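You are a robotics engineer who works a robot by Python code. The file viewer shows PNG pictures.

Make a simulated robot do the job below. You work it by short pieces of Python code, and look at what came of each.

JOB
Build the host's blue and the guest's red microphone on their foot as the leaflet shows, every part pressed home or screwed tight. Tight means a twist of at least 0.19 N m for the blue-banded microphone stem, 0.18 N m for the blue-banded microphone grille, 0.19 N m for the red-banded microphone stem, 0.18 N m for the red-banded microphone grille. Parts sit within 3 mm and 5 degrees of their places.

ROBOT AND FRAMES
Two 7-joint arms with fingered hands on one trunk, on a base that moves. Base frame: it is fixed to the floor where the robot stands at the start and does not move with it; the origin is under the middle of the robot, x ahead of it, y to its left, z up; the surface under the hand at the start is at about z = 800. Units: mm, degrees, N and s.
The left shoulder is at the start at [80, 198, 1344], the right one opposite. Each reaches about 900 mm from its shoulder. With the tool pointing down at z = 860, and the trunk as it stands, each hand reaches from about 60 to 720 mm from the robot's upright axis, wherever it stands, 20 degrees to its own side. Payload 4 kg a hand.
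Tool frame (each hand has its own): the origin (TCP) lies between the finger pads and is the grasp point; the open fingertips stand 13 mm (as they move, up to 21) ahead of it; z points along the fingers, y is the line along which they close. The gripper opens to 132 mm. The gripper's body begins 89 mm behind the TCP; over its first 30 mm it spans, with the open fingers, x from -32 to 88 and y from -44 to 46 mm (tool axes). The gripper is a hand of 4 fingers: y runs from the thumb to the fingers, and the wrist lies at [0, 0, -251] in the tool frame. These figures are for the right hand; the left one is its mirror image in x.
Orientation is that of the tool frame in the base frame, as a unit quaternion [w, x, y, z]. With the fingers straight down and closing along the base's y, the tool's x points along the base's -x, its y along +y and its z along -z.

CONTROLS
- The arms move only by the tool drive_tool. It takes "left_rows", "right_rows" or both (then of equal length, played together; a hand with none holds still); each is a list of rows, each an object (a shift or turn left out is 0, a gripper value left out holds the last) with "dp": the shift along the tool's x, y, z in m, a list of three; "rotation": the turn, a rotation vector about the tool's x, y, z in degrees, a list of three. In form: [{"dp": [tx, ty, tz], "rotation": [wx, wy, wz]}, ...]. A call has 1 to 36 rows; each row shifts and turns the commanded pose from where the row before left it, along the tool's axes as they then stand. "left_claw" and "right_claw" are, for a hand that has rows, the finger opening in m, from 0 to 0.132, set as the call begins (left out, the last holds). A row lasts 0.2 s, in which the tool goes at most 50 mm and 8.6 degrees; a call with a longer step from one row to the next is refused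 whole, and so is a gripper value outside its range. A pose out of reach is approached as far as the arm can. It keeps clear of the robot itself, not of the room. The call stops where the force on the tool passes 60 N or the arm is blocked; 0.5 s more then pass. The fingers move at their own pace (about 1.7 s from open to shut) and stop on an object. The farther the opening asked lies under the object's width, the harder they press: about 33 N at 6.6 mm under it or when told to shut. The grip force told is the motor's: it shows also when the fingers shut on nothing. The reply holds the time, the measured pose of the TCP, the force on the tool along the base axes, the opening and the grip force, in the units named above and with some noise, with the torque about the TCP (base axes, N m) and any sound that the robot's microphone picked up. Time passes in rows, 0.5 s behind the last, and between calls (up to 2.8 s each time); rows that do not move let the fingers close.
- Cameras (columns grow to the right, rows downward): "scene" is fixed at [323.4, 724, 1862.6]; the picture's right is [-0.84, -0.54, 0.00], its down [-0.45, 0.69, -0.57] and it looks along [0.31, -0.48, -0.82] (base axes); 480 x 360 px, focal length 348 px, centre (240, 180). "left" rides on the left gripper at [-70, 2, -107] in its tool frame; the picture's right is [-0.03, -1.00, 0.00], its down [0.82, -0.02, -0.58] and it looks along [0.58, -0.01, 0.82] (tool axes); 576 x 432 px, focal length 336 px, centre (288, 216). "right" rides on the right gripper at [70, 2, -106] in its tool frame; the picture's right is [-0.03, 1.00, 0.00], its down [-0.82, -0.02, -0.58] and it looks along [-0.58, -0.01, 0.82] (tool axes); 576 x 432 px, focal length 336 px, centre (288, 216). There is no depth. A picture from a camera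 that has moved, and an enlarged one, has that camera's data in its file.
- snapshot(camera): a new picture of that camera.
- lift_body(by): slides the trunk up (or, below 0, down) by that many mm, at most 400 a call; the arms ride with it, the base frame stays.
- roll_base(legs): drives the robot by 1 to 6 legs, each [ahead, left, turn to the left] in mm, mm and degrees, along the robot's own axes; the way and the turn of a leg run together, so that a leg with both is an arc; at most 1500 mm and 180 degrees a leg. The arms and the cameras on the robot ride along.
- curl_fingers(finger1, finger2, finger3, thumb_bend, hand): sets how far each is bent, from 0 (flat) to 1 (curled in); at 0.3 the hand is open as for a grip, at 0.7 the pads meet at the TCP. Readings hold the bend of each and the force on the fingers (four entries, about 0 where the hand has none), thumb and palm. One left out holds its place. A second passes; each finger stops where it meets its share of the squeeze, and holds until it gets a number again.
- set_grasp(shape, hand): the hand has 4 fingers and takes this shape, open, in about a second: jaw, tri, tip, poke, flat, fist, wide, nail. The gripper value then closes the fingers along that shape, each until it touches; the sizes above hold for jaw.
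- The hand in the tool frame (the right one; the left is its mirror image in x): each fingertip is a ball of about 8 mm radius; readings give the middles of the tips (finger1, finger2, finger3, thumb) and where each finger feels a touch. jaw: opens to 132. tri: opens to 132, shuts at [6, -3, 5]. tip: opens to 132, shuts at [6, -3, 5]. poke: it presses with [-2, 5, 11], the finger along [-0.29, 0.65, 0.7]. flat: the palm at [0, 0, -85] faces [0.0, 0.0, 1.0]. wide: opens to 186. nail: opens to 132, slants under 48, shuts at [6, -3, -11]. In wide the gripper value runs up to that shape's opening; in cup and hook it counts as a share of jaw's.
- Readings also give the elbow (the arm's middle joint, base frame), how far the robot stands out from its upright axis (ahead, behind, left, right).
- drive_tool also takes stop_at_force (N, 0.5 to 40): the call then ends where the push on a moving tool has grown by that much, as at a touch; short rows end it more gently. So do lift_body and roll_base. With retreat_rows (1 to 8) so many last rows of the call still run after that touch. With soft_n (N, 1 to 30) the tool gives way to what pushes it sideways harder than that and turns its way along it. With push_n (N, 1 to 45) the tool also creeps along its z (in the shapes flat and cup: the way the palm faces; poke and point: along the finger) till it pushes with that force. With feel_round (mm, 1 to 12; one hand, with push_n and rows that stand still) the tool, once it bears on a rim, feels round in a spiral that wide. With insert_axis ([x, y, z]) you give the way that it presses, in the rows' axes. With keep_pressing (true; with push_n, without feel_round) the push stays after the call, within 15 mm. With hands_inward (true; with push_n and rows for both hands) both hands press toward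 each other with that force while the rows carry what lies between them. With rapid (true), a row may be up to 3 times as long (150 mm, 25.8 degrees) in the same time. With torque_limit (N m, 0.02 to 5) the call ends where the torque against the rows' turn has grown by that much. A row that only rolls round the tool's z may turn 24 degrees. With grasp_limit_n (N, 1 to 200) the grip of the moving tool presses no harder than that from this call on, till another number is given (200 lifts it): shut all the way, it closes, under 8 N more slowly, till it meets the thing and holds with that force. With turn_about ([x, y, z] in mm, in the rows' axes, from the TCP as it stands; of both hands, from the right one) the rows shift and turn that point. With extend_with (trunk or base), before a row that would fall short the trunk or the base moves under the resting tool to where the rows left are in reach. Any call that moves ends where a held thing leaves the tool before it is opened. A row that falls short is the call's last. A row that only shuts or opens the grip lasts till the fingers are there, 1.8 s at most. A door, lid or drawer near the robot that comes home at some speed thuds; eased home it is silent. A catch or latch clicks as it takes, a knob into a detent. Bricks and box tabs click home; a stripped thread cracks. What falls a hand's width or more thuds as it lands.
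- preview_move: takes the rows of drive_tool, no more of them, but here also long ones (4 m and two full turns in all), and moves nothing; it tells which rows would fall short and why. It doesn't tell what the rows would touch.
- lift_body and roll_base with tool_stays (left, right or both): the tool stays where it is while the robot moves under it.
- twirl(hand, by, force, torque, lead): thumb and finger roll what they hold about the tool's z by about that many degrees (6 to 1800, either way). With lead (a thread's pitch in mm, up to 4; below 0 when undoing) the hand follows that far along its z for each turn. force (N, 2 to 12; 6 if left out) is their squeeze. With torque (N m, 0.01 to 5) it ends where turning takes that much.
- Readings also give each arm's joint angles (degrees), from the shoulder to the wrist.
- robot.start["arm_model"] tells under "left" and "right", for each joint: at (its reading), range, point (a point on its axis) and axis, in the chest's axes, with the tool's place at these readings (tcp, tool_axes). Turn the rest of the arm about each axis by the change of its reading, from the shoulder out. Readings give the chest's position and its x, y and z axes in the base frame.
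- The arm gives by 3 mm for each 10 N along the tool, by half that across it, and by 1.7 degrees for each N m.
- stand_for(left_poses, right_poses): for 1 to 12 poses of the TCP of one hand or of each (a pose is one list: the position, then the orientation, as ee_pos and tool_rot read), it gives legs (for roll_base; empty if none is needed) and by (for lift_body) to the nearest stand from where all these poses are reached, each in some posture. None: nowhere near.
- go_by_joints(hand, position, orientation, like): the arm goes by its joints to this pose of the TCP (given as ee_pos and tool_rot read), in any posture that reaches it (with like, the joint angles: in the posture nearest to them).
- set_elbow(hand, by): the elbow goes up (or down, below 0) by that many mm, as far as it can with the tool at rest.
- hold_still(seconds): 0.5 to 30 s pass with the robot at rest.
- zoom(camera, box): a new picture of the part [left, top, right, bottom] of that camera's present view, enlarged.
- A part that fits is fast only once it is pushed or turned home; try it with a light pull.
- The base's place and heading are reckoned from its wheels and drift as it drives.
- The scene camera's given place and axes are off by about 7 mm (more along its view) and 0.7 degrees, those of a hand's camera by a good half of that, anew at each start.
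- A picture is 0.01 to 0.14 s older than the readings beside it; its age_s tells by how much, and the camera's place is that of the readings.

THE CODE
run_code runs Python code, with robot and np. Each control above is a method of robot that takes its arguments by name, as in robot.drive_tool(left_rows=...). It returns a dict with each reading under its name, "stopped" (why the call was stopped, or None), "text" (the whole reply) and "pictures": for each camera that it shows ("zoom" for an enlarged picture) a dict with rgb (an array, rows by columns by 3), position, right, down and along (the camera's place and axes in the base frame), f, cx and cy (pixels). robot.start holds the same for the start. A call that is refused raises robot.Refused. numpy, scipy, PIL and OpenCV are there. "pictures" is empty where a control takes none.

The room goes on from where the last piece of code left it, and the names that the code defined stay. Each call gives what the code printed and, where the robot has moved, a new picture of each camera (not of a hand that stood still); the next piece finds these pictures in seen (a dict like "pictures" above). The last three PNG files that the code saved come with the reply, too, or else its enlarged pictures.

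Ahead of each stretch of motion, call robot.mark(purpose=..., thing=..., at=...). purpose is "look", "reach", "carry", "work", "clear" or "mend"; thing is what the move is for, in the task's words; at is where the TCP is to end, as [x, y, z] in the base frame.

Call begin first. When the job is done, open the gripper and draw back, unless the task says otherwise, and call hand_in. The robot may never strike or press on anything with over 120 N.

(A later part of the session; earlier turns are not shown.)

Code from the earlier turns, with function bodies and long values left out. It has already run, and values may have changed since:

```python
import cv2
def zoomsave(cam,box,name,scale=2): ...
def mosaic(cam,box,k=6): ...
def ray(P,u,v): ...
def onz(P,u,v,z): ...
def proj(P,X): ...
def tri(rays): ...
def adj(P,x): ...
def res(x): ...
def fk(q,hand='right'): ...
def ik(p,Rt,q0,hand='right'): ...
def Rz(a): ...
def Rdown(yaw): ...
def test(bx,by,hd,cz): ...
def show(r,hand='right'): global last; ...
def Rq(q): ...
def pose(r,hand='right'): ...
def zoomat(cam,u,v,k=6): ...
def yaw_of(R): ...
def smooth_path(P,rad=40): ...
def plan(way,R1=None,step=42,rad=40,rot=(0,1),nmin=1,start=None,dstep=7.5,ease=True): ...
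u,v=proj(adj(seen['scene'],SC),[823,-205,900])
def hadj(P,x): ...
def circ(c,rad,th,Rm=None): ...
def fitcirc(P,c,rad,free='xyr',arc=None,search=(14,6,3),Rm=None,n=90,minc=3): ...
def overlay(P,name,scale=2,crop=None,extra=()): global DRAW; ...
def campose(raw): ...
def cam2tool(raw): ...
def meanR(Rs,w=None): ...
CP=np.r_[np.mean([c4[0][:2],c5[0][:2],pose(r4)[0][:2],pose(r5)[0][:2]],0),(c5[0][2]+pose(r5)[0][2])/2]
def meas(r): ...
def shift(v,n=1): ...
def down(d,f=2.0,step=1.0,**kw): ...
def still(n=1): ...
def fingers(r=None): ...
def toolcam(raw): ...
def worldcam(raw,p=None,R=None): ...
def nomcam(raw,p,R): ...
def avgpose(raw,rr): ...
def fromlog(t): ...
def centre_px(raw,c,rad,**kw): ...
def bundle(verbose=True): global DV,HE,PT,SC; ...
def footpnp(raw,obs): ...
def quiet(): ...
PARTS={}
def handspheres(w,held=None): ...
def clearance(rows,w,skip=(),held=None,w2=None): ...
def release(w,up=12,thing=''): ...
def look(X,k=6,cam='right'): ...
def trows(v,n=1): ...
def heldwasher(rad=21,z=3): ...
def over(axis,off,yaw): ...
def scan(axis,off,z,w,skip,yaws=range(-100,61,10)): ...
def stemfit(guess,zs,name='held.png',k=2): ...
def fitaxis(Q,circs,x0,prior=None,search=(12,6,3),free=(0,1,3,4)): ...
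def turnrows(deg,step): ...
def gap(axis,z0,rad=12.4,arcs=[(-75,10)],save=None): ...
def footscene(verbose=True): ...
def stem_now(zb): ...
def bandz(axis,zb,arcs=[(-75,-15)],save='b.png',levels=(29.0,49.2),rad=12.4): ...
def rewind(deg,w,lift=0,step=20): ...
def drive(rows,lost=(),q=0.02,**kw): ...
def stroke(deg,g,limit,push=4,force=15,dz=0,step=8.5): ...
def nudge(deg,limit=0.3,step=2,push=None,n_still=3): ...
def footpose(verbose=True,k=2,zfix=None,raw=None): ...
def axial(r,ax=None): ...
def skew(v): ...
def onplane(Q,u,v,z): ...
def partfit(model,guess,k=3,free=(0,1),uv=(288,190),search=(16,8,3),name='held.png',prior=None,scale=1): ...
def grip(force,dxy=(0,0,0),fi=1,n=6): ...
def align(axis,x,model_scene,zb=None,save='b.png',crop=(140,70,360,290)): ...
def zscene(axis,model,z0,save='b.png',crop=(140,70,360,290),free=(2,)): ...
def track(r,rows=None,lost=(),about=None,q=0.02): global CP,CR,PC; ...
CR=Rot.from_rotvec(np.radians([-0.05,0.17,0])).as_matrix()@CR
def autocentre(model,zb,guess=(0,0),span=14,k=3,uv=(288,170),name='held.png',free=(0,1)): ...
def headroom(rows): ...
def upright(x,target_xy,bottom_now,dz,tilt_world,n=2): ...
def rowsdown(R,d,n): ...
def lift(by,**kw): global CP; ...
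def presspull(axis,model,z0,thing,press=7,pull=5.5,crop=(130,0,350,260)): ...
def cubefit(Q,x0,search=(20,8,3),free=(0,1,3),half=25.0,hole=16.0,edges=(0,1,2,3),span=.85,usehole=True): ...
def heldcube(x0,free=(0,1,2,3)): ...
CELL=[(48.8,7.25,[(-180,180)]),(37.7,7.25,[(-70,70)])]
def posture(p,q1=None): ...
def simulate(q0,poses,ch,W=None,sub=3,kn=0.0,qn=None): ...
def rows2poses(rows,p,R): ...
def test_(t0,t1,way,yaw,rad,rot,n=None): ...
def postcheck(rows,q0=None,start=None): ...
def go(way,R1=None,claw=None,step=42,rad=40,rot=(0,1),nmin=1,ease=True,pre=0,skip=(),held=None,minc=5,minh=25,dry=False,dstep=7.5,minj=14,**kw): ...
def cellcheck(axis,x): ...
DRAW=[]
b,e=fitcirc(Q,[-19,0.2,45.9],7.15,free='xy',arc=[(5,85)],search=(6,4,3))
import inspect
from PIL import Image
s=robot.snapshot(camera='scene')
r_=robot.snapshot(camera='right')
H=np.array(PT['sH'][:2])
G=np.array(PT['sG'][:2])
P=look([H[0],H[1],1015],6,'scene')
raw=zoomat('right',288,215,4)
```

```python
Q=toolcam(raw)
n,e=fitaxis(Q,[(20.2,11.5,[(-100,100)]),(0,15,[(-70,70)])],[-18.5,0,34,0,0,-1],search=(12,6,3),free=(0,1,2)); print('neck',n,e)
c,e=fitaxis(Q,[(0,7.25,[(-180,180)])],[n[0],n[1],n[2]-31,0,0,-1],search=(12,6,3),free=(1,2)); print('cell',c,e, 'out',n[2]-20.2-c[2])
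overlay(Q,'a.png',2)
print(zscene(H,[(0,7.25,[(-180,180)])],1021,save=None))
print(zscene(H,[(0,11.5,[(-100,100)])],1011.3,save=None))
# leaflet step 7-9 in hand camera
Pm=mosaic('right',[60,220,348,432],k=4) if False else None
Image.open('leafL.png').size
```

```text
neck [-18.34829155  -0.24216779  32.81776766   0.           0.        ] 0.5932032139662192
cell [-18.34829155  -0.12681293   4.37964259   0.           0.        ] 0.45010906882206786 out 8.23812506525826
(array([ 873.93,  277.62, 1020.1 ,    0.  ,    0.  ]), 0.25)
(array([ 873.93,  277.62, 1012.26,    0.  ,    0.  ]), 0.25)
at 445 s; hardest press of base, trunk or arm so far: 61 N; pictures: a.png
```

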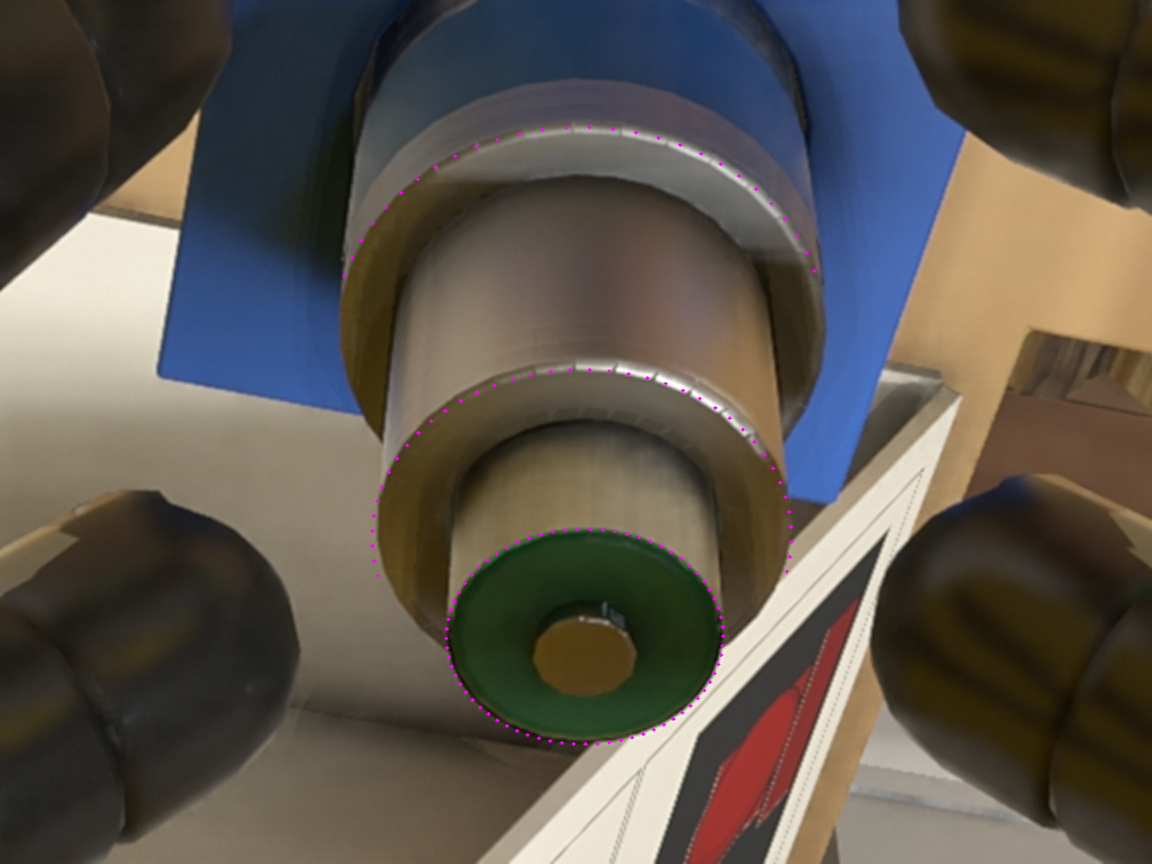

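View /workdir/runs/start0/leafL.png

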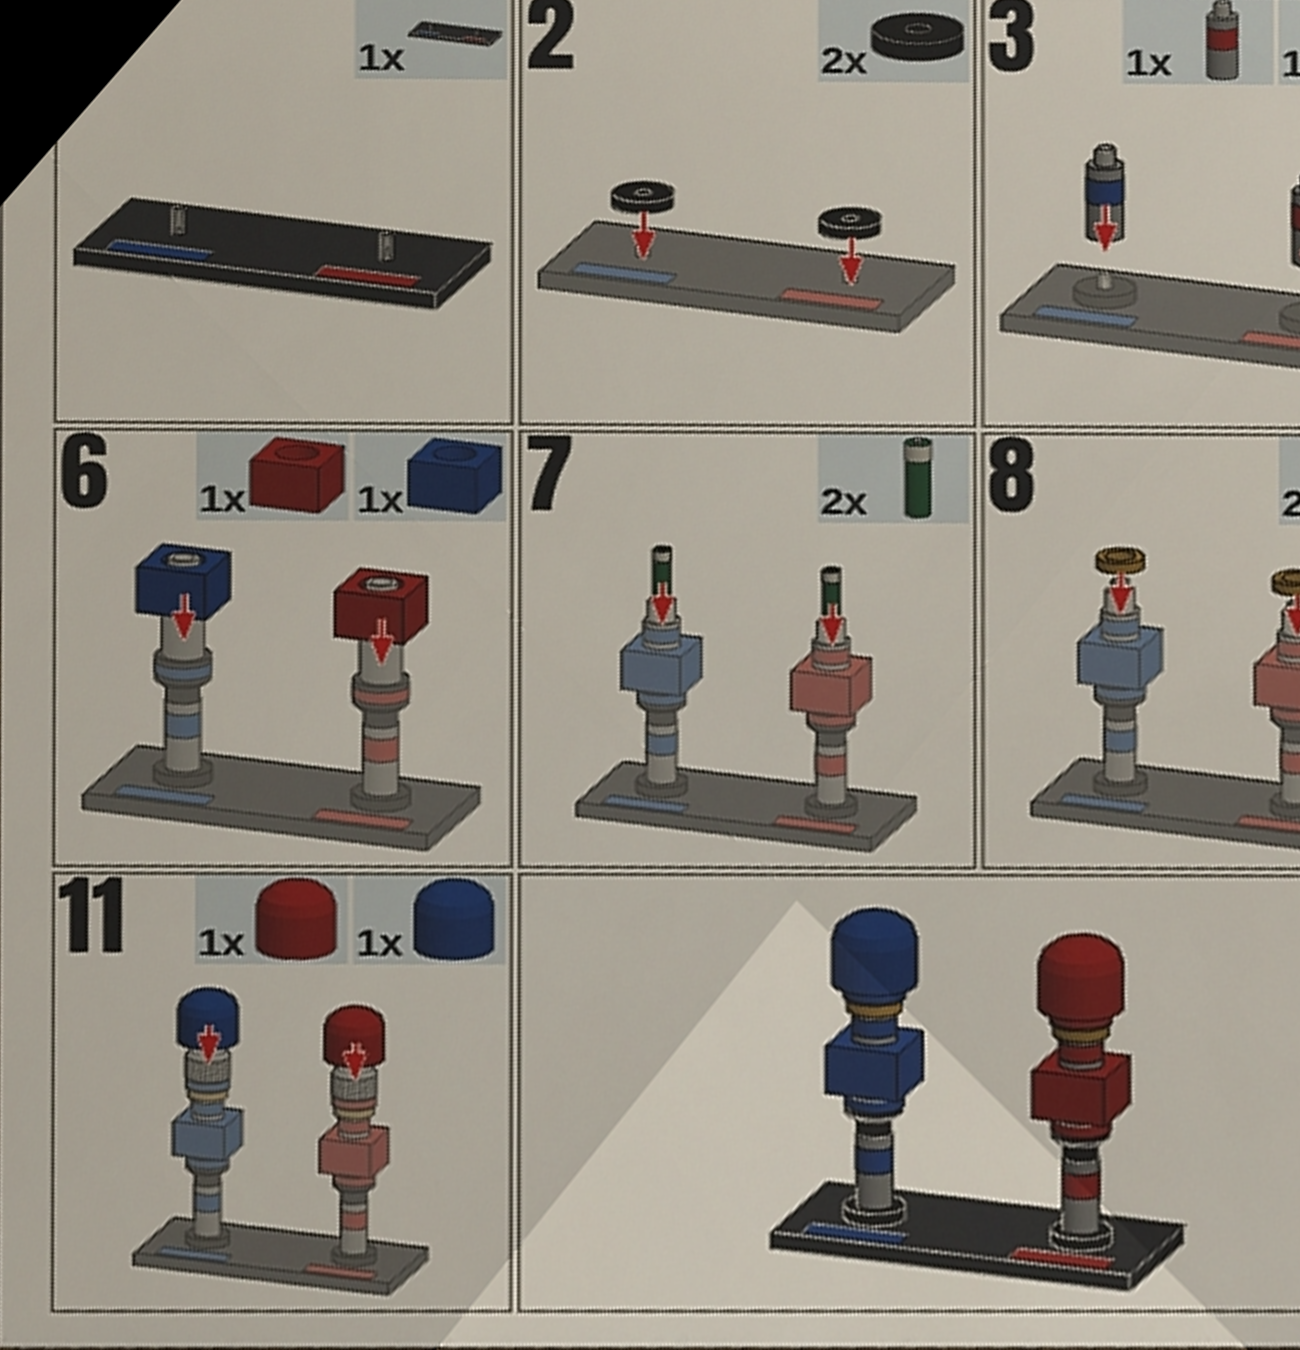

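```python
PARTS['H'][3]=1021.5
P=look([518.4,-244.6,840],6,'scene')
xs,e=fitaxis(P,CELL,[518.4,-244.6,806.7,0,0,1],search=(5,3,2),free=(0,1)); print(xs,e)
overlay(P,'b.png',2)
cA=np.array(PARTS['cellA'][:2])
scan(cA,(-18.2,0.3),853.5,30,('cellA',),range(-100,61,10))
for y in(-40,-30,-20):
    R=Rdown(y); t=over(cA,(-18.2,0.3),y)
    print(y,t)
    rows,m,Q_=go([CP+[0,0,40],[700,-20,1030],[t[0]+20,t[1]+10,940],[*t,890]],R,claw=30,skip=('H',),dry=True,rot=(0.05,0.95)); print(len(rows))
```

```text
[ 517.86016442 -244.74071757  806.7           0.            0.        ] 0.02759471266938697
[(-100, -3, 'foamB'), (-90, 0, 'foamB'), (-80, 5, 'foamB'), (-70, 11, 'foamB'), (-60, 17, 'foamB'), (-50, 22, 'foamB'), (-40, 27, 'foamB'), (-30, 32, 'foamB'), (-20, 35, 'foamB'), (-10, 31, 'foamB'), (0, 27, 'foamB'), (10, 21, 'foamB'), (20, 16, 'foamB'), (30, 9, 'foamB'), (40, 4, 'foamB'), (50, -1, 'foamB'), (60, -4, 'foamB')]
-40 [ 504.28154406 -233.1647412 ]
   clearance [('cellA', 23.4, 22), ('G', 27.5, 6), ('foamB', 31.2, 22), ('Hc', 48.5, 0)]
   headroom 55 far 595
   J3x min 0.0 at 12 | j3 max 80.0 j6 max 155.0 j7 -25.0 27.0 end [ 93. -36.  43.  94. 135. 127.  27.]
23
-30 [ 502.50472686 -235.79346998]
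   clearance [('cellA', 23.4, 20), ('G', 27.7, 5), ('foamB', 34.9, 20), ('Hc', 48.8, 0)]
   headroom 55 far 594
   J3x min -1.0 at 11 | j3 max 81.0 j6 max 154.0 j7 -26.0 18.0 end [ 93. -37.  47.  92. 135. 126.  18.]
21
-20 [ 501.21137746 -238.69080354]
   clearance [('cellA', 23.4, 19), ('G', 28.1, 5), ('foamB', 38.0, 19), ('Hc', 49.0, 0)]
   headroom 54 far 594
   J3x min -2.0 at 10 | j3 max 82.0 j6 max 153.0 j7 -26.0 8.0 end [ 94. -39.  50.  89. 136. 125.   8.]
20
at 445 s; hardest press of base, trunk or arm so far: 61 N; pictures: scene, b.png
```

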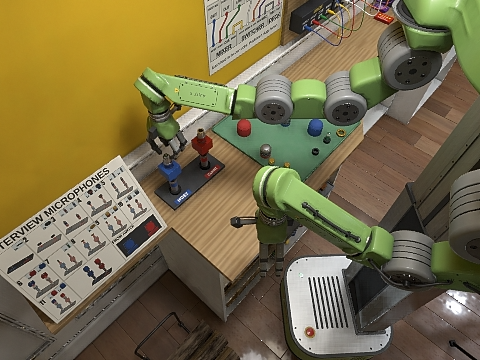

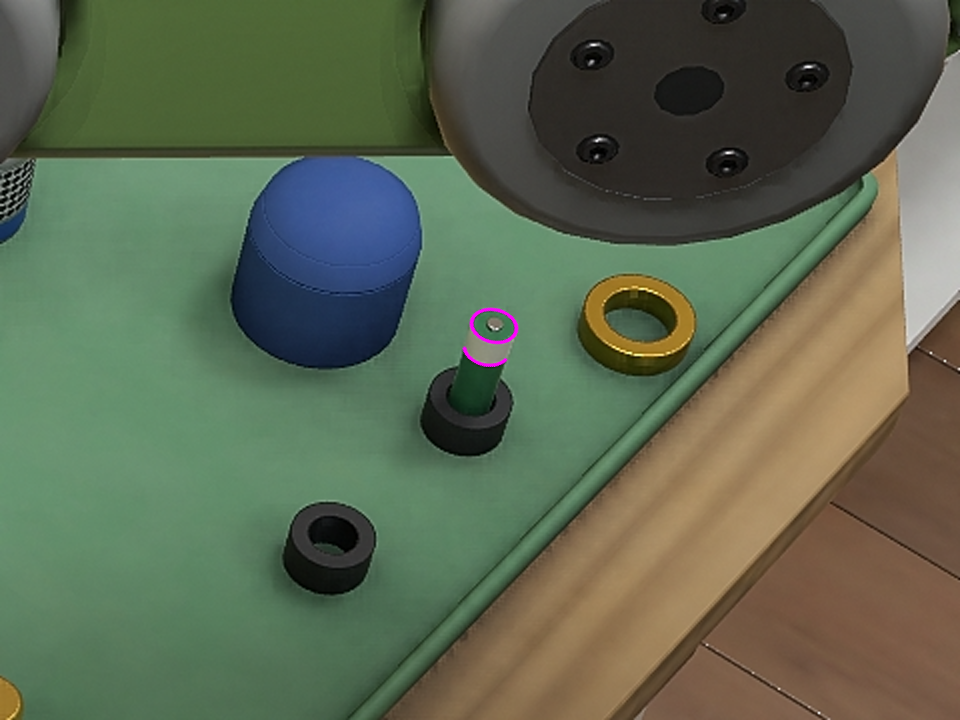

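```python
cA=np.array([518.1,-244.7])
R=Rdown(-25); t=over(cA,(-18.2,0.3),-25)
for way in ([CP+[0,0,35],[800,60,1055],[700,-130,950],[t[0]+50,t[1]+20,905],[*t,890]],
            [CP+[0,0,35],[790,60,1055],[720,-90,930],[t[0]+50,t[1]+20,900],[*t,888]],
            [CP+[0,0,35],[770,80,1050],[690,-100,930],[*t,885]]):
    rows,m,Q_=go(way,R,claw=30,skip=('H',),dry=True,rot=(0.05,0.95),rad=70); print(len(rows),m.round(0))
```

```text
clearance [('foamB', 22.2, 17), ('cellA', 23.4, 19), ('G', 30.8, 5), ('Hc', 49.0, 0)]
   headroom 91 far 594
   J3x min 33.0 at 10 | j3 max 74.0 j6 max 149.0 j7 -26.0 18.0 end [ 94. -39.  50.  89. 136. 124.  13.]
20 [99. 99. 99. 99. 99. 99. 99. 99. 39. 34. 33. 34. 36. 38. 42. 49. 59. 71.
 81. 85.]
   clearance [('foamB', 17.8, 17), ('cellA', 21.6, 19), ('G', 30.8, 5), ('Hc', 49.0, 0)]
   headroom 94 far 594
   J3x min 34.0 at 12 | j3 max 74.0 j6 max 149.0 j7 -26.0 19.0 end [ 94. -39.  50.  89. 137. 124.  14.]
20 [99. 99. 99. 99. 99. 99. 99. 99. 38. 35. 35. 35. 34. 35. 39. 47. 58. 71.
 81. 85.]
   clearance [('cellA', 18.0, 19), ('foamB', 19.0, 17), ('G', 28.9, 5), ('Hc', 48.9, 0)]
   headroom 82 far 594
   J3x min 22.0 at 9 | j3 max 76.0 j6 max 150.0 j7 -26.0 20.0 end [ 94. -39.  49.  89. 137. 123.  14.]
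20 [99. 99. 99. 99. 99. 99. 99. 30. 24. 22. 23. 25. 28. 31. 36. 44. 56. 70.
 81. 85.]
at 445 s; hardest press of base, trunk or arm so far: 61 N; pictures: scene
```

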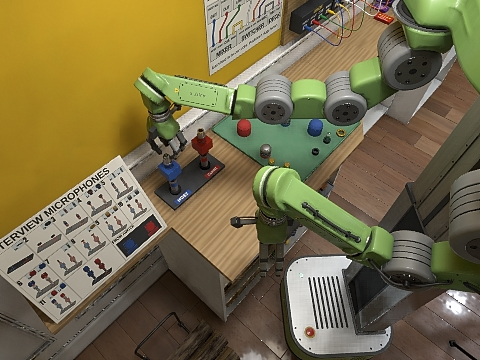

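```python
PARTS['H'][2]=11.5
PARTS['cellA'][:2]=list(cA)
robot.mark(purpose='reach',thing='second cell',at=[*t.round(1),853.5])
r=go([CP+[0,0,38],[800,60,1055],[700,-130,950],[t[0]+50,t[1]+20,905],[*t,885]],R,claw=30,rot=(0.08,0.95),rad=50,minc=2)
zb=CP[2]-806.7
x=autocentre(CELL,zb,guess=(-18.2,0.3),span=6,k=4,uv=(288,190))
```

```text
clearance [('H', 2.9, 0), ('cellA', 19.0, 20), ('foamB', 20.5, 18), ('G', 32.6, 5)]
   headroom 91 far 594
   J3x min 33.0 at 10 | j3 max 74.0 j6 max 149.0 j7 -30.0 19.0 end [ 94. -39.  50.  88. 137. 123.  14.]
t 450.3 stop: None | pos [499.9, -235.7, 885.0] q [-0.002, 0.217, 0.976, 0.0] F [-0.5, -0.3, -0.1] T [-0.02, 0.0, 0.01] w 29.5 g 0.1
   cmd [ 500.4 -236.4  885.1] yaw -25.1 tilt [-0.05  0.03] innov [-1.6  1.6 -0. ] [ 0.05  0.22 -0.07]
   part in tool [-20.57   0.49  78.36   0.     0.  ] 0.21
at 450 s; hardest press of base, trunk or arm so far: 61 N; pictures: scene, right, held.png
```

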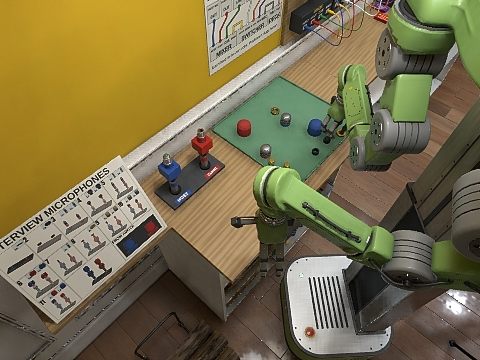

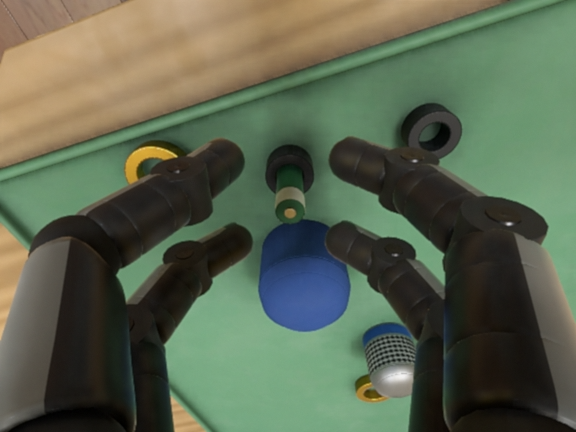

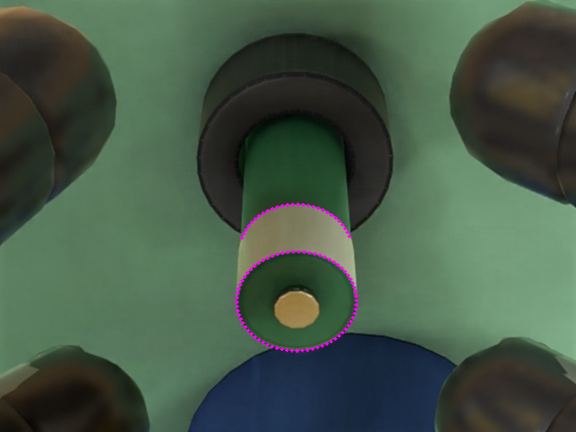

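```python
x=partfit(CELL,x,k=4,free=(0,1,2),search=(4,2))
d=CR@np.array([x[0]+18.2,x[1]-0.3,0]); 
r=go([np.r_[CP[:2]+d[:2],870],np.r_[CP[:2]+d[:2],853.5]],Rdown(-25),step=14,rad=5,skip=('cellA',),nmin=3)
x=partfit(CELL,[-18.2,0.3,CP[2]-806.7],k=4,uv=(288,225),free=(0,1,2),search=(14,6,3))
```

```text
part in tool [-20.35   0.49  78.01   0.     0.  ] 0.2
   clearance [('foamB', 33.0, 1), ('ringA', 39.2, 2), ('cellB', 39.9, 2), ('grilleB', 143.2, 2)]
   headroom 206 far 410
   J3x min 83.0 at 2 | j3 max 47.0 j6 max 121.0 j7 16.0 19.0 end [ 93. -36.  44.  86. 141. 116.  19.]
t 451.3 stop: None | pos [503.3, -238.5, 852.6] q [-0.002, 0.217, 0.976, 0.001] F [0.2, 0.4, 0.8] T [-0.01, -0.01, -0.01] w 29.5 g 0.0
   cmd [ 502.8 -237.5  853.2] yaw -25.0 tilt [-0.03  0.03] innov [ 0.8 -1.3 -0.9] [ 0.16  0.2  -0.07]
   part in tool [-1.800e+01  4.000e-02  4.615e+01  0.000e+00  0.000e+00] 0.23
at 451 s; hardest press of base, trunk or arm so far: 61 N; pictures: scene, right, held.png
```

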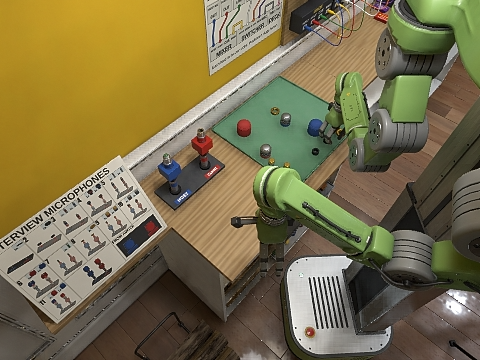

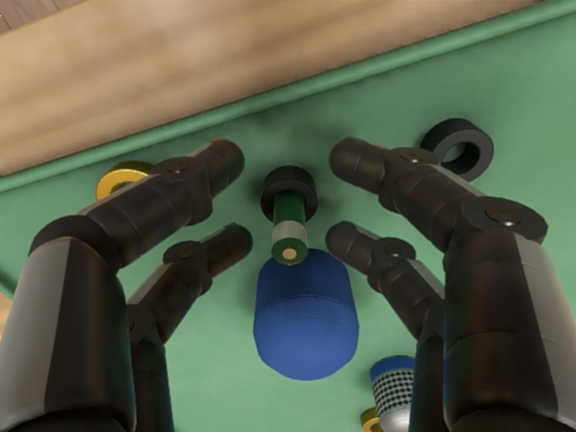

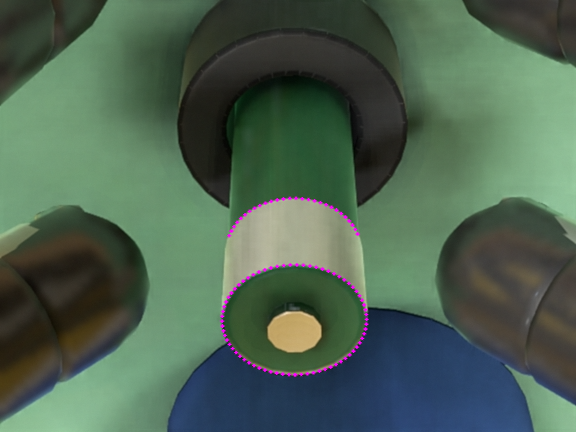

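```python
r=grip(11)
x=partfit(CELL,[-18.2,0.3,46.1],k=4,uv=(288,225),free=(0,1),search=(8,4,2))
Gn=np.array([850.95,129.1])
for yw in(60,95):
    R=Rdown(yw); t=over(Gn,x,yw)
    way=[CP+[0,0,45],CP+[15,12,75],[640,-170,945],[740,-50,1010],[t[0]-30,t[1]-50,1085],[*t,1075]]
    rows,m,Q_=go(way,R,skip=('cellA',),dry=True,rot=(0.15,0.95),rad=40,held=None); print(len(rows),m.round(0))
```

```text
t 453.7 stop: None | pos [503.1, -238.6, 852.9] q [-0.002, 0.217, 0.976, 0.001] F [-1.1, 0.0, -0.3] T [0.01, -0.01, 0.02] w 1.2 g 11.0
   cmd [ 502.8 -237.6  853.2] yaw -24.9 tilt [-0.03  0.03] innov [ 0.3 -1.1 -0.3] [ 0.13  0.17 -0.12]
   tips [[17.8, 6.5, 3.5], [-17.9, 11.5, 4.6], [-17.7, -13.5, 5.2], [19.1, -4.2, 4.0]] ff [0.0, 10.0, 10.1, 0.0, 0.1, 0.0] touch [None, [-18.0, 6.3, 5.0], [-19.2, -7.3, 5.2], None]
   part in tool [-17.8   -0.46  46.1    0.     0.  ] 0.27
   clearance [('foamB', 31.3, 1), ('ringA', 43.8, 0), ('cellB', 44.4, 0), ('G', 50.8, 16)]
   headroom 76 far 508
   J3x min 29.0 at 8 | j3 max 77.0 j6 max 154.0 j7 -20.0 17.0 end [ 21.  11.  63.  38. 120. 148. -16.]
17 [84. 83. 75. 61. 50. 43. 37. 31. 29. 30. 33. 40. 99. 99. 99. 99. 99.]
   clearance [('foamB', 31.3, 1), ('ringA', 43.3, 0), ('cellB', 43.9, 0), ('G', 50.8, 21)]
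   headroom 81 far 517
   J3x min 26.0 at 11 | j3 max 79.0 j6 max 149.0 j7 -52.0 18.0 end [ 22.  13.  65.  32. 124. 143. -47.]
22 [84. 83. 81. 71. 61. 52. 45. 40. 35. 31. 27. 26. 27. 30. 35. 42. 99. 99.
 99. 99. 99. 99.]
at 454 s; hardest press of base, trunk or arm so far: 61 N; pictures: scene, right, held.png
```

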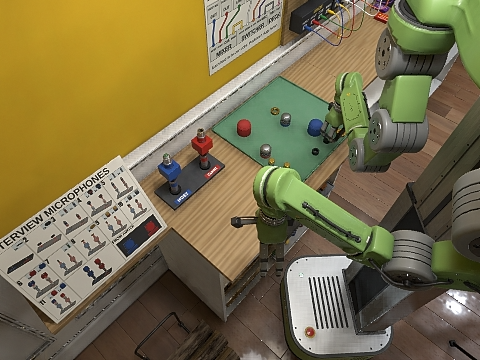

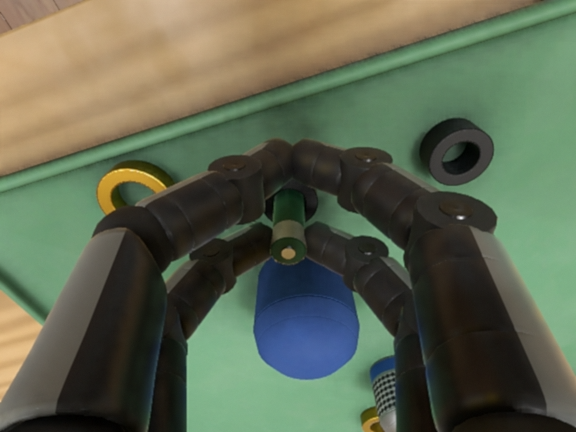

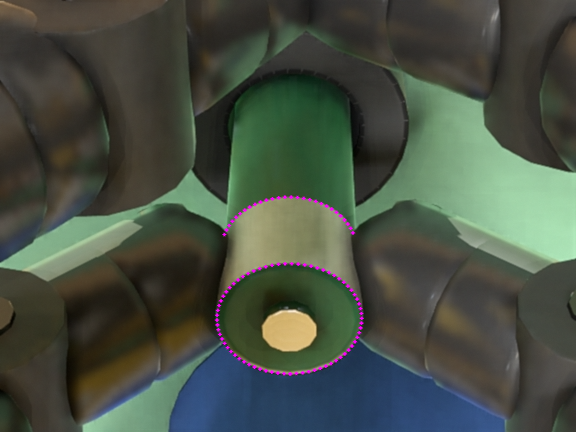

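```python
_hs0=handspheres
def handspheres(w,held=None):
    S=_hs0(w,None)
    if held is not None:
        rr,z0,z1=held[:3]; xo=held[3] if len(held)>3 else 0; E=[]
        for z in np.linspace(z0,z1,max(2,int((z1-z0)/8))):
            for a in np.arange(0,6.28,.6): E.append([xo+rr*np.cos(a),rr*np.sin(a),z,0])
        S=np.r_[S,np.array(E)]
    return S
yw=95; R=Rdown(yw); t=over(Gn,x,yw)
way=[CP+[0,0,50],CP+[18,22,78],[640,-165,945],[740,-50,1010],[t[0]-30,t[1]-50,1082],[*t,1075],[*t,1063]]
robot.mark(purpose='carry',thing='second cell',at=[*t.round(1),1025])
r=go(way,R,skip=('cellA',),rot=(0.15,0.93),rad=25,held=(7.3,-3,46,-18),minc=3)
PARTS['cellA']=[518.1,-244.7,14,821]
x,n=cellcheck(Gn,[-17.8,-0.46,46.1,0,0])
```

```text
clearance [('G', 5.7, 22), ('foamB', 27.0, 3), ('ringA', 43.2, 0), ('cellB', 43.8, 0)]
   headroom 83 far 519
   J3x min 26.0 at 11 | j3 max 78.0 j6 max 149.0 j7 -51.0 18.0 end [ 22.  13.  63.  33. 125. 141. -46.]
t 459.3 stop: None | pos [851.9, 110.9, 1063.2] q [-0.002, 0.737, -0.676, 0.0] F [-0.9, -0.5, 0.0] T [0.0, 0.02, 0.04] w 1.2 g 11.7
   cmd [ 852.   111.2 1063.2] yaw 95.0 tilt [0.02 0.02] innov [-0.1 -0.4  0.2] [ 0.17 -0.15 -0.06]
   part in tool [-17.95  -0.15  45.94   0.51  -0.43] 0.33
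   neck [851.11 129.17 907.3    0.     0.  ] 0.26
   dz -1.5 hand [ 851.44  130.56 1015.72] scene [ 8.5342e+02  1.2759e+02 -2.4000e-01 -7.7000e-01] 0.19
   dz 0 hand [ 851.66  130.33 1017.21] scene [ 8.5241e+02  1.2842e+02 -3.3000e-01 -5.4000e-01] 0.18
   dz 1.5 hand [ 851.92  130.07 1018.71] scene [ 8.5147e+02  1.2945e+02 -3.9000e-01 -4.7000e-01] 0.18
   dz 3 hand [ 852.17  129.83 1020.21] scene [ 8.5055e+02  1.3037e+02 -3.1000e-01 -2.3000e-01] 0.19
at 459 s; hardest press of base, trunk or arm so far: 61 N; pictures: scene, right, held.png, b.png
```

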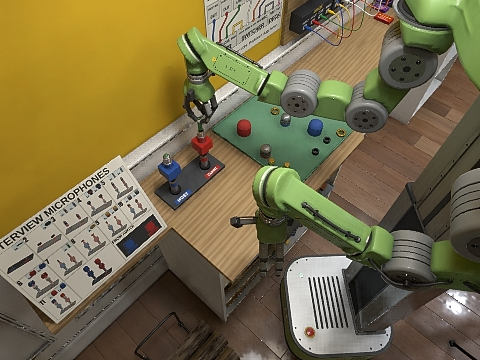

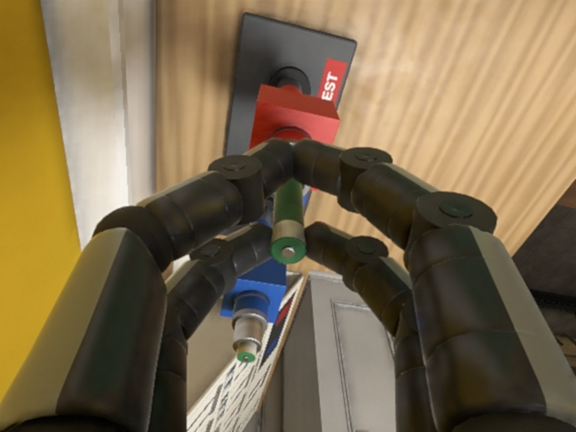

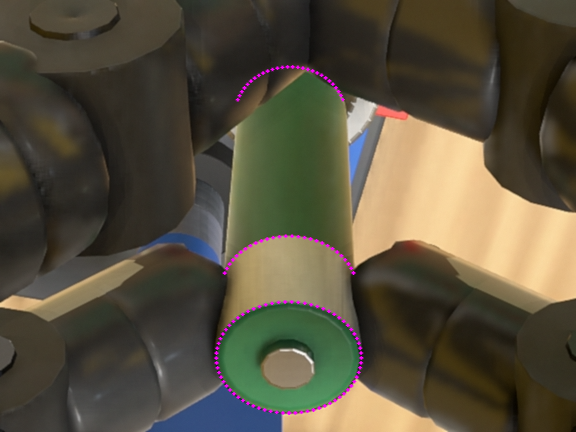

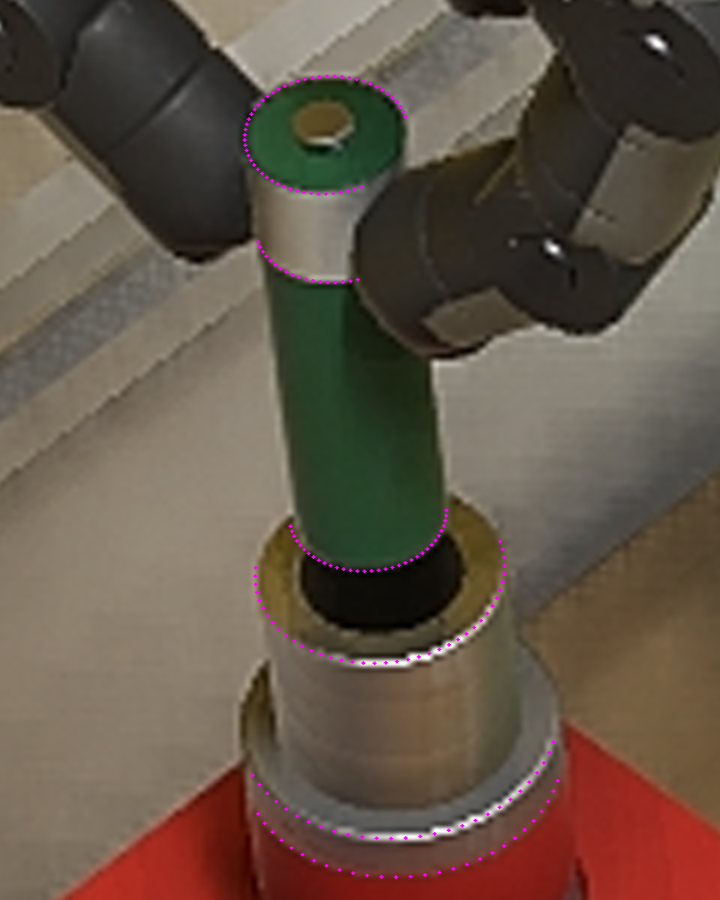

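```python
rows=shift([-0.4,-0.5,-3],1)+shift([0,0,-8],4)+shift([0,0,-(CP[2]-11-1025.3)],6)
r=drive(rows,lost='z',stop_at_force=2.5)
P=look([G[0],G[1],1020],6,'scene'); overlay(P,'b.png',2)
```

```text
t 461.9 stop: None | pos [851.4, 111.6, 1024.3] q [-0.001, 0.737, -0.676, -0.001] F [0.7, -0.3, 0.2] T [0.01, -0.01, -0.02] w 1.2 g 11.2
   cmd [ 851.6  110.9 1024.3] yaw 95.0 tilt [0.01 0.03] innov [-0.2  0.9 -1. ] [ 0.14  0.03 -0.05]
at 462 s; hardest press of base, trunk or arm so far: 61 N; pictures: scene, right, b.png
```

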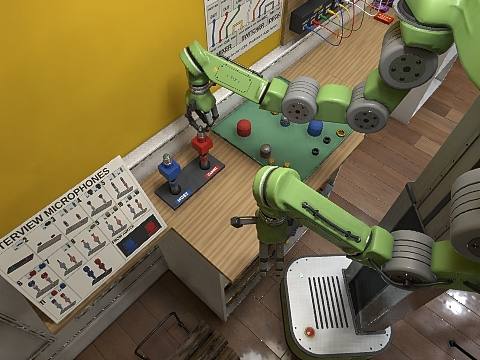

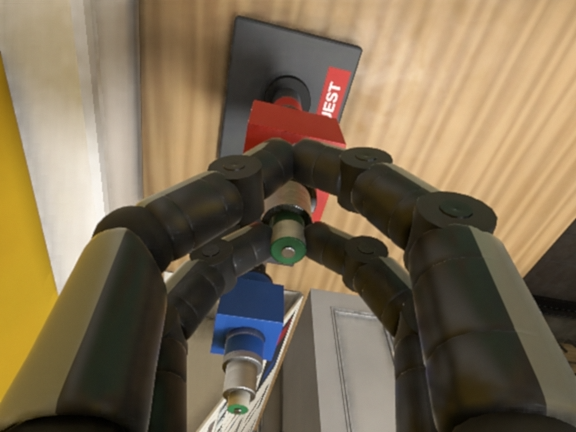

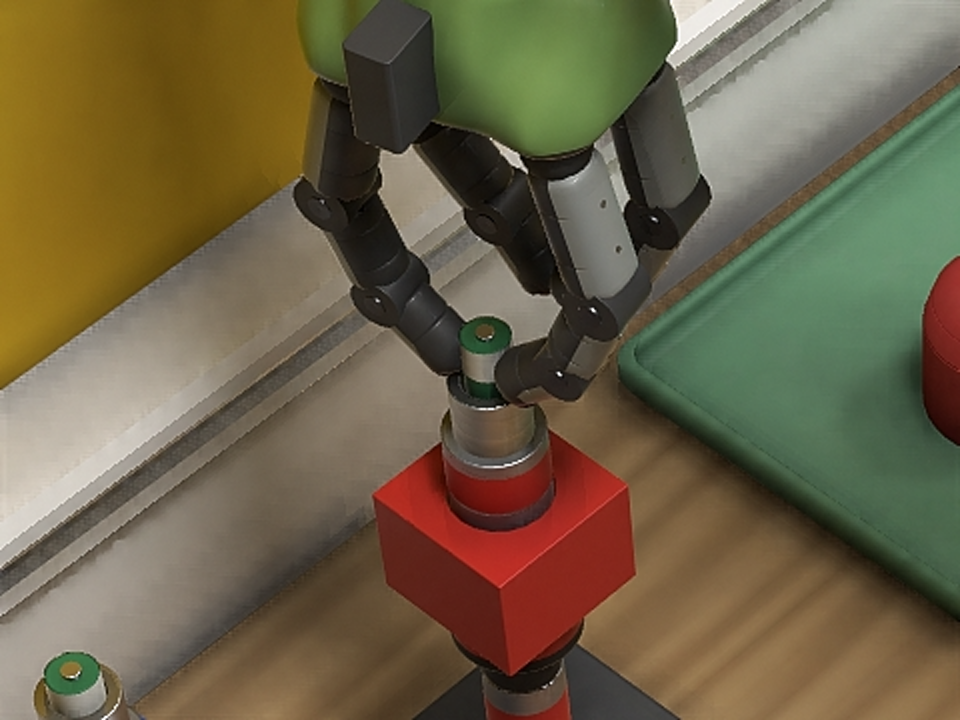

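```python
robot.mark(purpose='clear',thing='guest cell',at=CP.round(1).tolist())
r=drive(still(2),right_claw=0.040)
raw=zoomat('right',288,215,4); Q=toolcam(raw)
n,e=fitaxis(Q,[(20.2,11.5,[(-100,100)]),(0,15,[(-70,70)])],[-18.3,0,33,0,0,-1],search=(12,6,3),free=(0,1,2)); print('neck',n,e)
c,e=fitaxis(Q,[(0,7.25,[(-180,180)])],[n[0],n[1],n[2]-28.5,0,0,-1],search=(12,6,3),free=(1,2)); print('cell',c,e, 'out',n[2]-20.2-c[2])
overlay(Q,'a.png',1)
PARTS['G'][2]=11.5; PARTS['G'][3]=1021.5
for k in('ringA','ringB'):
    print(k); scan(PARTS[k][:2],(0,0),820,40,(k,),range(-100,101,10))
P=look([486.2,-314.4,815],6,'scene'); a,e=fitcirc(P,[486.2,-314.4,816.7],19,free='xy',search=(5,3,2)); print(a,e); overlay(P,'b.png',2)
```

```text
t 463.1 stop: None | pos [851.1, 111.5, 1024.4] q [-0.001, 0.737, -0.676, -0.001] F [0.2, -0.4, 0.0] T [-0.02, 0.03, 0.0] w 40.6 g 0.0
   cmd [ 851.5  110.9 1024.3] yaw 95.0 tilt [0.01 0.04] innov [-0.5  0.6  0.1] [ 0.13  0.02 -0.06]
neck [-17.36777755  -1.68172153  32.62655346   0.           0.        ] 0.9020838420125792
cell [-17.36777755  -1.91087303   4.52334754   0.           0.        ] 0.22128046763599016 out 7.903205928282691
ringA
[(-100, 17, 'foamB'), (-90, 13, 'foamB'), (-80, 13, 'foamB'), (-70, 16, 'foamB'), (-60, 12, 'cellA'), (-50, 10, 'cellA'), (-40, 11, 'cellA'), (-30, 14, 'cellA'), (-20, 15, 'cellA'), (-10, 11, 'cellA'), (0, 10, 'cellA'), (10, 12, 'cellA'), (20, 16, 'cellA'), (30, 22, 'cellA'), (40, 28, 'cellA'), (50, 34, 'cellA'), (60, 30, 'foamB'), (70, 22, 'foamB'), (80, 17, 'foamB'), (90, 13, 'foamB'), (100, 13, 'foamB')]
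ringB
[(-100, -8, 'grilleB'), (-90, -8, 'grilleB'), (-80, -4, 'grilleB'), (-70, 3, 'grilleB'), (-60, 11, 'grilleB'), (-50, 19, 'grilleB'), (-40, 25, 'grilleB'), (-30, 31, 'grilleB'), (-20, 31, 'grilleB'), (-10, 26, 'grilleB'), (0, 19, 'grilleB'), (10, 11, 'grilleB'), (20, 3, 'grilleB'), (30, -4, 'grilleB'), (40, -8, 'grilleB'), (50, -8, 'grilleB'), (60, -4, 'grilleB'), (70, -3, 'grilleB'), (80, -8, 'grilleB'), (90, -8, 'grilleB'), (100, -4, 'grilleB')]
[ 485.9772565  -313.83935139  816.7          19.        ] 0.031764589927715095
at 463 s; hardest press of base, trunk or arm so far: 61 N; pictures: scene, right, a.png, b.png
```

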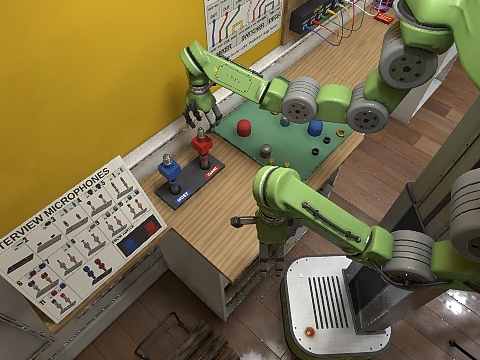

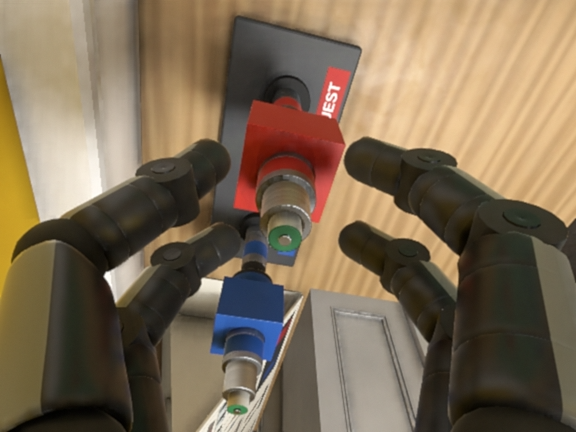

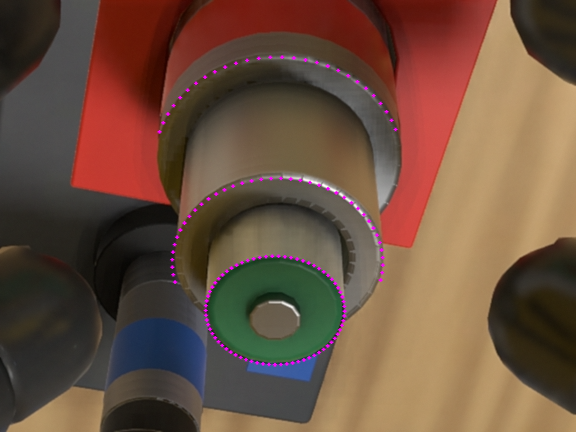

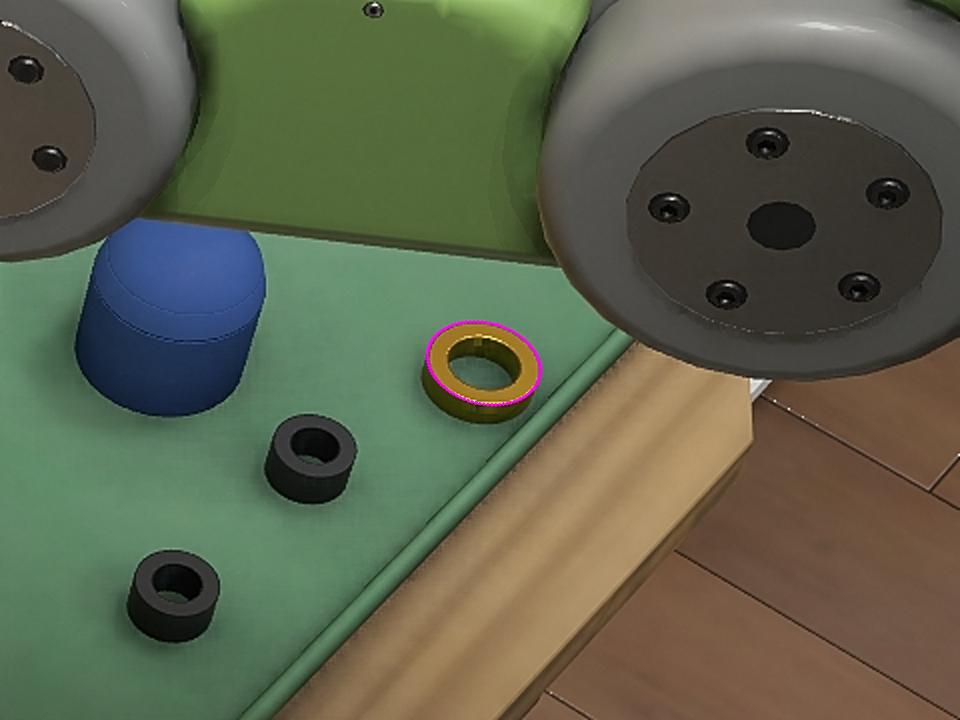

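```python
PARTS['ringA'][:2]=[486.0,-313.9]
a=onz(P,(240/2,715/2),812); b=onz(P,(615/2,330/2),812); print(a,b)
u=(b-a)[:2]/np.linalg.norm((b-a)[:2]); nrm=np.array([-u[1],u[0]]); print('rim dir',np.degrees(np.arctan2(u[1],u[0])),'dist',(np.array([486,-313.9])-a[:2])@nrm)
rB=np.array(PARTS['ringB'][:2]); R=Rdown(-22)
way=[CP+[0,0,38],[830,-20,1030],[790,-220,920],[*rB,880],[*rB,848]]
rows,m,Q_=go(way,R,claw=40,dry=True,rot=(0.08,0.85),rad=50); print(len(rows))
```

```text
Traceback (most recent call last):
  File "code132", line 2, in <module>
    a=onz(P,(240/2,715/2),812); b=onz(P,(615/2,330/2),812); print(a,b)
TypeError: onz() missing 1 required positional argument: 'z'
at 463 s; hardest press of base, trunk or arm so far: 61 N; pictures: none, as the robot has not moved
```

```python
a=onz(P,240/2,715/2,812); b=onz(P,615/2,330/2,812); print(a,b)
u=(b-a)[:2]/np.linalg.norm((b-a)[:2]); nrm=np.array([-u[1],u[0]]); print('rim dir',np.degrees(np.arctan2(u[1],u[0])),'dist',(np.array([486,-313.9])-a[:2])@nrm)
rB=np.array(PARTS['ringB'][:2]); R=Rdown(-22)
way=[CP+[0,0,38],[830,-20,1030],[790,-220,920],[*rB,880],[*rB,848]]
rows,m,Q_=go(way,R,claw=40,dry=True,rot=(0.08,0.85),rad=50); print(len(rows))
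```

```text
[ 491.28337078 -134.1208473   812.        ] [ 455.03984688 -357.58165375  812.        ]
rim dir -99.21268451344106 dist 23.567372680171474
   clearance [('G', 8.0, 0), ('ringB', 21.9, 22), ('grilleB', 32.2, 21), ('Gc', 47.0, 0)]
   headroom 158 far 583
   J3x min 99.0 at 0 | j3 max 64.0 j6 max 144.0 j7 -47.0 46.0 end [ 68.  19.  19.  49. 146. 106.  46.]
23
at 463 s; hardest press of base, trunk or arm so far: 61 N; pictures: scene
```

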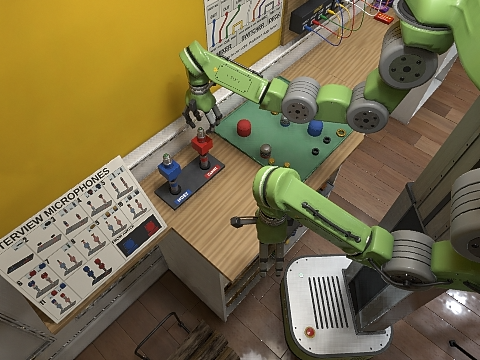

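```python
robot.mark(purpose='reach',thing='brass ring',at=[*rB.round(1),820])
r=go(way,R,claw=40,rot=(0.08,0.85),rad=50)
RING=[(10,19,[(-180,180)]),(0.3,19,[(-70,70)])]
x=autocentre([(10,19,[(-180,180)]),(10,12,[(-180,180)]),(0.3,19,[(-70,70)])],CP[2]-806.7,guess=(0,0),span=8,k=3,uv=(288,160))
Q=DRAW[-1][0]
for rr in(19,12):
    a,e=fitcirc(Q,[x[0],x[1],x[2]-10],rr,free='xyr',search=(6,3,2)); print(a.round(2),e)
```

```text
clearance [('G', 8.0, 0), ('ringB', 21.9, 22), ('grilleB', 32.2, 21), ('Gc', 47.0, 0)]
   headroom 158 far 583
   J3x min 99.0 at 0 | j3 max 64.0 j6 max 144.0 j7 -47.0 46.0 end [ 68.  19.  19.  49. 146. 106.  46.]
t 468.3 stop: None | pos [772.2, -275.1, 847.7] q [-0.002, 0.193, 0.981, 0.0] F [-1.1, -0.3, -0.3] T [-0.01, 0.03, 0.01] w 40.8 g 0.1
   cmd [ 773.8 -275.   847.9] yaw -22.0 tilt [-0.03  0.01] innov [-2.2 -0.1 -0.3] [ 0.04  0.23 -0.26]
   part in tool [-1.61 -0.09 41.16  0.    0.  ] 0.27
[-1.63 -0.05 31.16 18.83] 0.1627654815179222
[-1.55 -0.09 31.16 11.98] 0.02181046386478263
at 468 s; hardest press of base, trunk or arm so far: 61 N; pictures: scene, right, held.png
```

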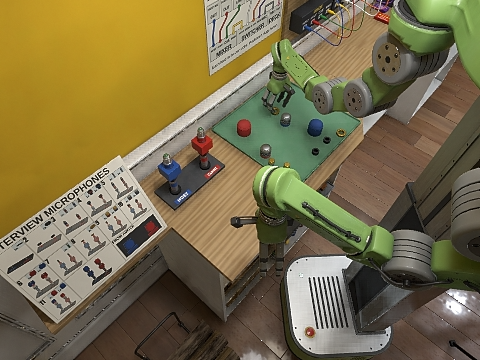

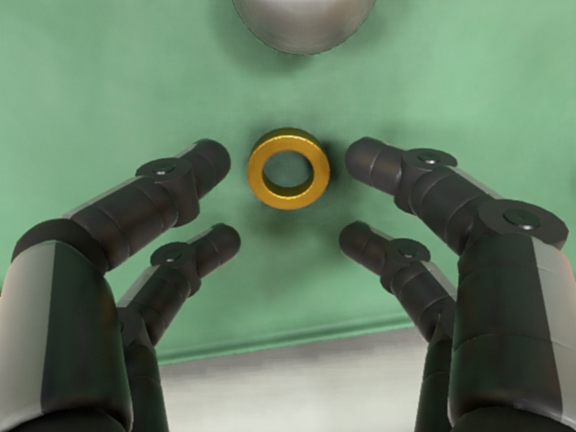

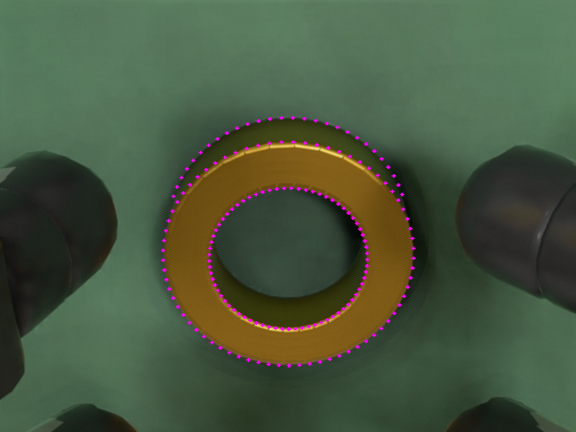

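```python
d=CR@np.array([x[0]-0.4,x[1],0]); 
rows=shift([d[0],d[1],-12],2)+shift([0,0,-(CP[2]-12-824)],2)+shift([0,0,-6],5)
r=drive(rows,lost='z',stop_at_force=2.0)
print(CP)
```

```text
t 471.0 stop: stopped in row 9 (right hand): the force on the tool changed by as much as was asked; the commanded pose now lies on the row's line, as far along as the tool got | pos [777.4, -276.1, 820.4] q [-0.002, 0.193, 0.981, 0.0] F [0.0, -0.4, 1.2] T [-0.04, -0.01, -0.01] w 40.8 g 0.0
   cmd [ 775.9 -275.9  820.4] yaw -22.0 tilt [-0.04  0.01] innov [ 1.8 -0.2  2.4] [ 0.04  0.19 -0.21]
[ 775.93700871 -275.88217214  820.39968804]
at 471 s; hardest press of base, trunk or arm so far: 61 N; pictures: scene, right
```

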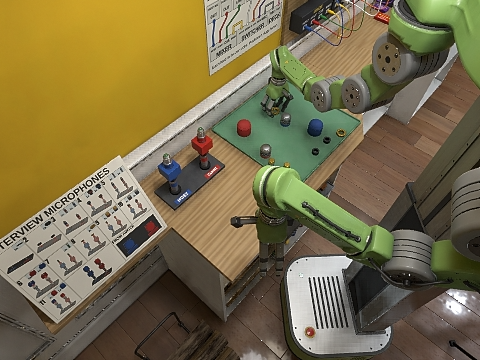

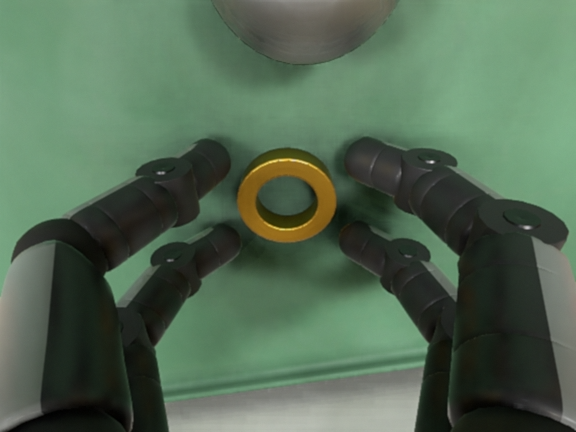

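```python
RINGT=[(10,18.85,[(-180,180)]),(10,12,[(-180,180)])]
x=partfit(RINGT,[1.5,-0.5,13.5],k=3,uv=(288,195),free=(0,1,2))
r=grip(14,[x[0]-0.5,0,0] if abs(x[0]-0.5)>1.5 else (0,0,0))
RINGH=[(10,18.85,[(78,100),(160,200),(260,282),(-20,20)]),(10,12,[(-180,180)])]
x=partfit(RINGH,[0.5,0,13.5],k=3,uv=(288,195),free=(0,1,2))
```

```text
part in tool [ 0.98 -0.61 12.9   0.    0.  ] 0.22
t 473.3 stop: None | pos [777.5, -276.1, 820.1] q [-0.002, 0.193, 0.981, 0.0] F [0.1, 0.4, -0.1] T [0.0, -0.02, 0.02] w 13.8 g 14.0
   cmd [ 776.  -275.9  820.4] yaw -22.0 tilt [-0.04  0.01] innov [ 1.6 -0.2 -0.3] [ 0.03  0.18 -0.23]
   tips [[17.6, 14.2, 3.5], [-18.3, 15.6, 4.6], [-18.1, -13.8, 4.7], [20.7, -8.7, 2.5]] ff [13.3, 11.4, 19.3, 0.1, 14.0, 0.1] touch [[14.7, 11.5, 3.9], [-14.1, 12.4, 5.8], [-14.7, -11.2, 3.7], [15.8, -7.4, 3.4]]
   part in tool [-1.35  0.65 13.12  0.    0.  ] 0.44
at 473 s; hardest press of base, trunk or arm so far: 61 N; pictures: scene, right, held.png
```

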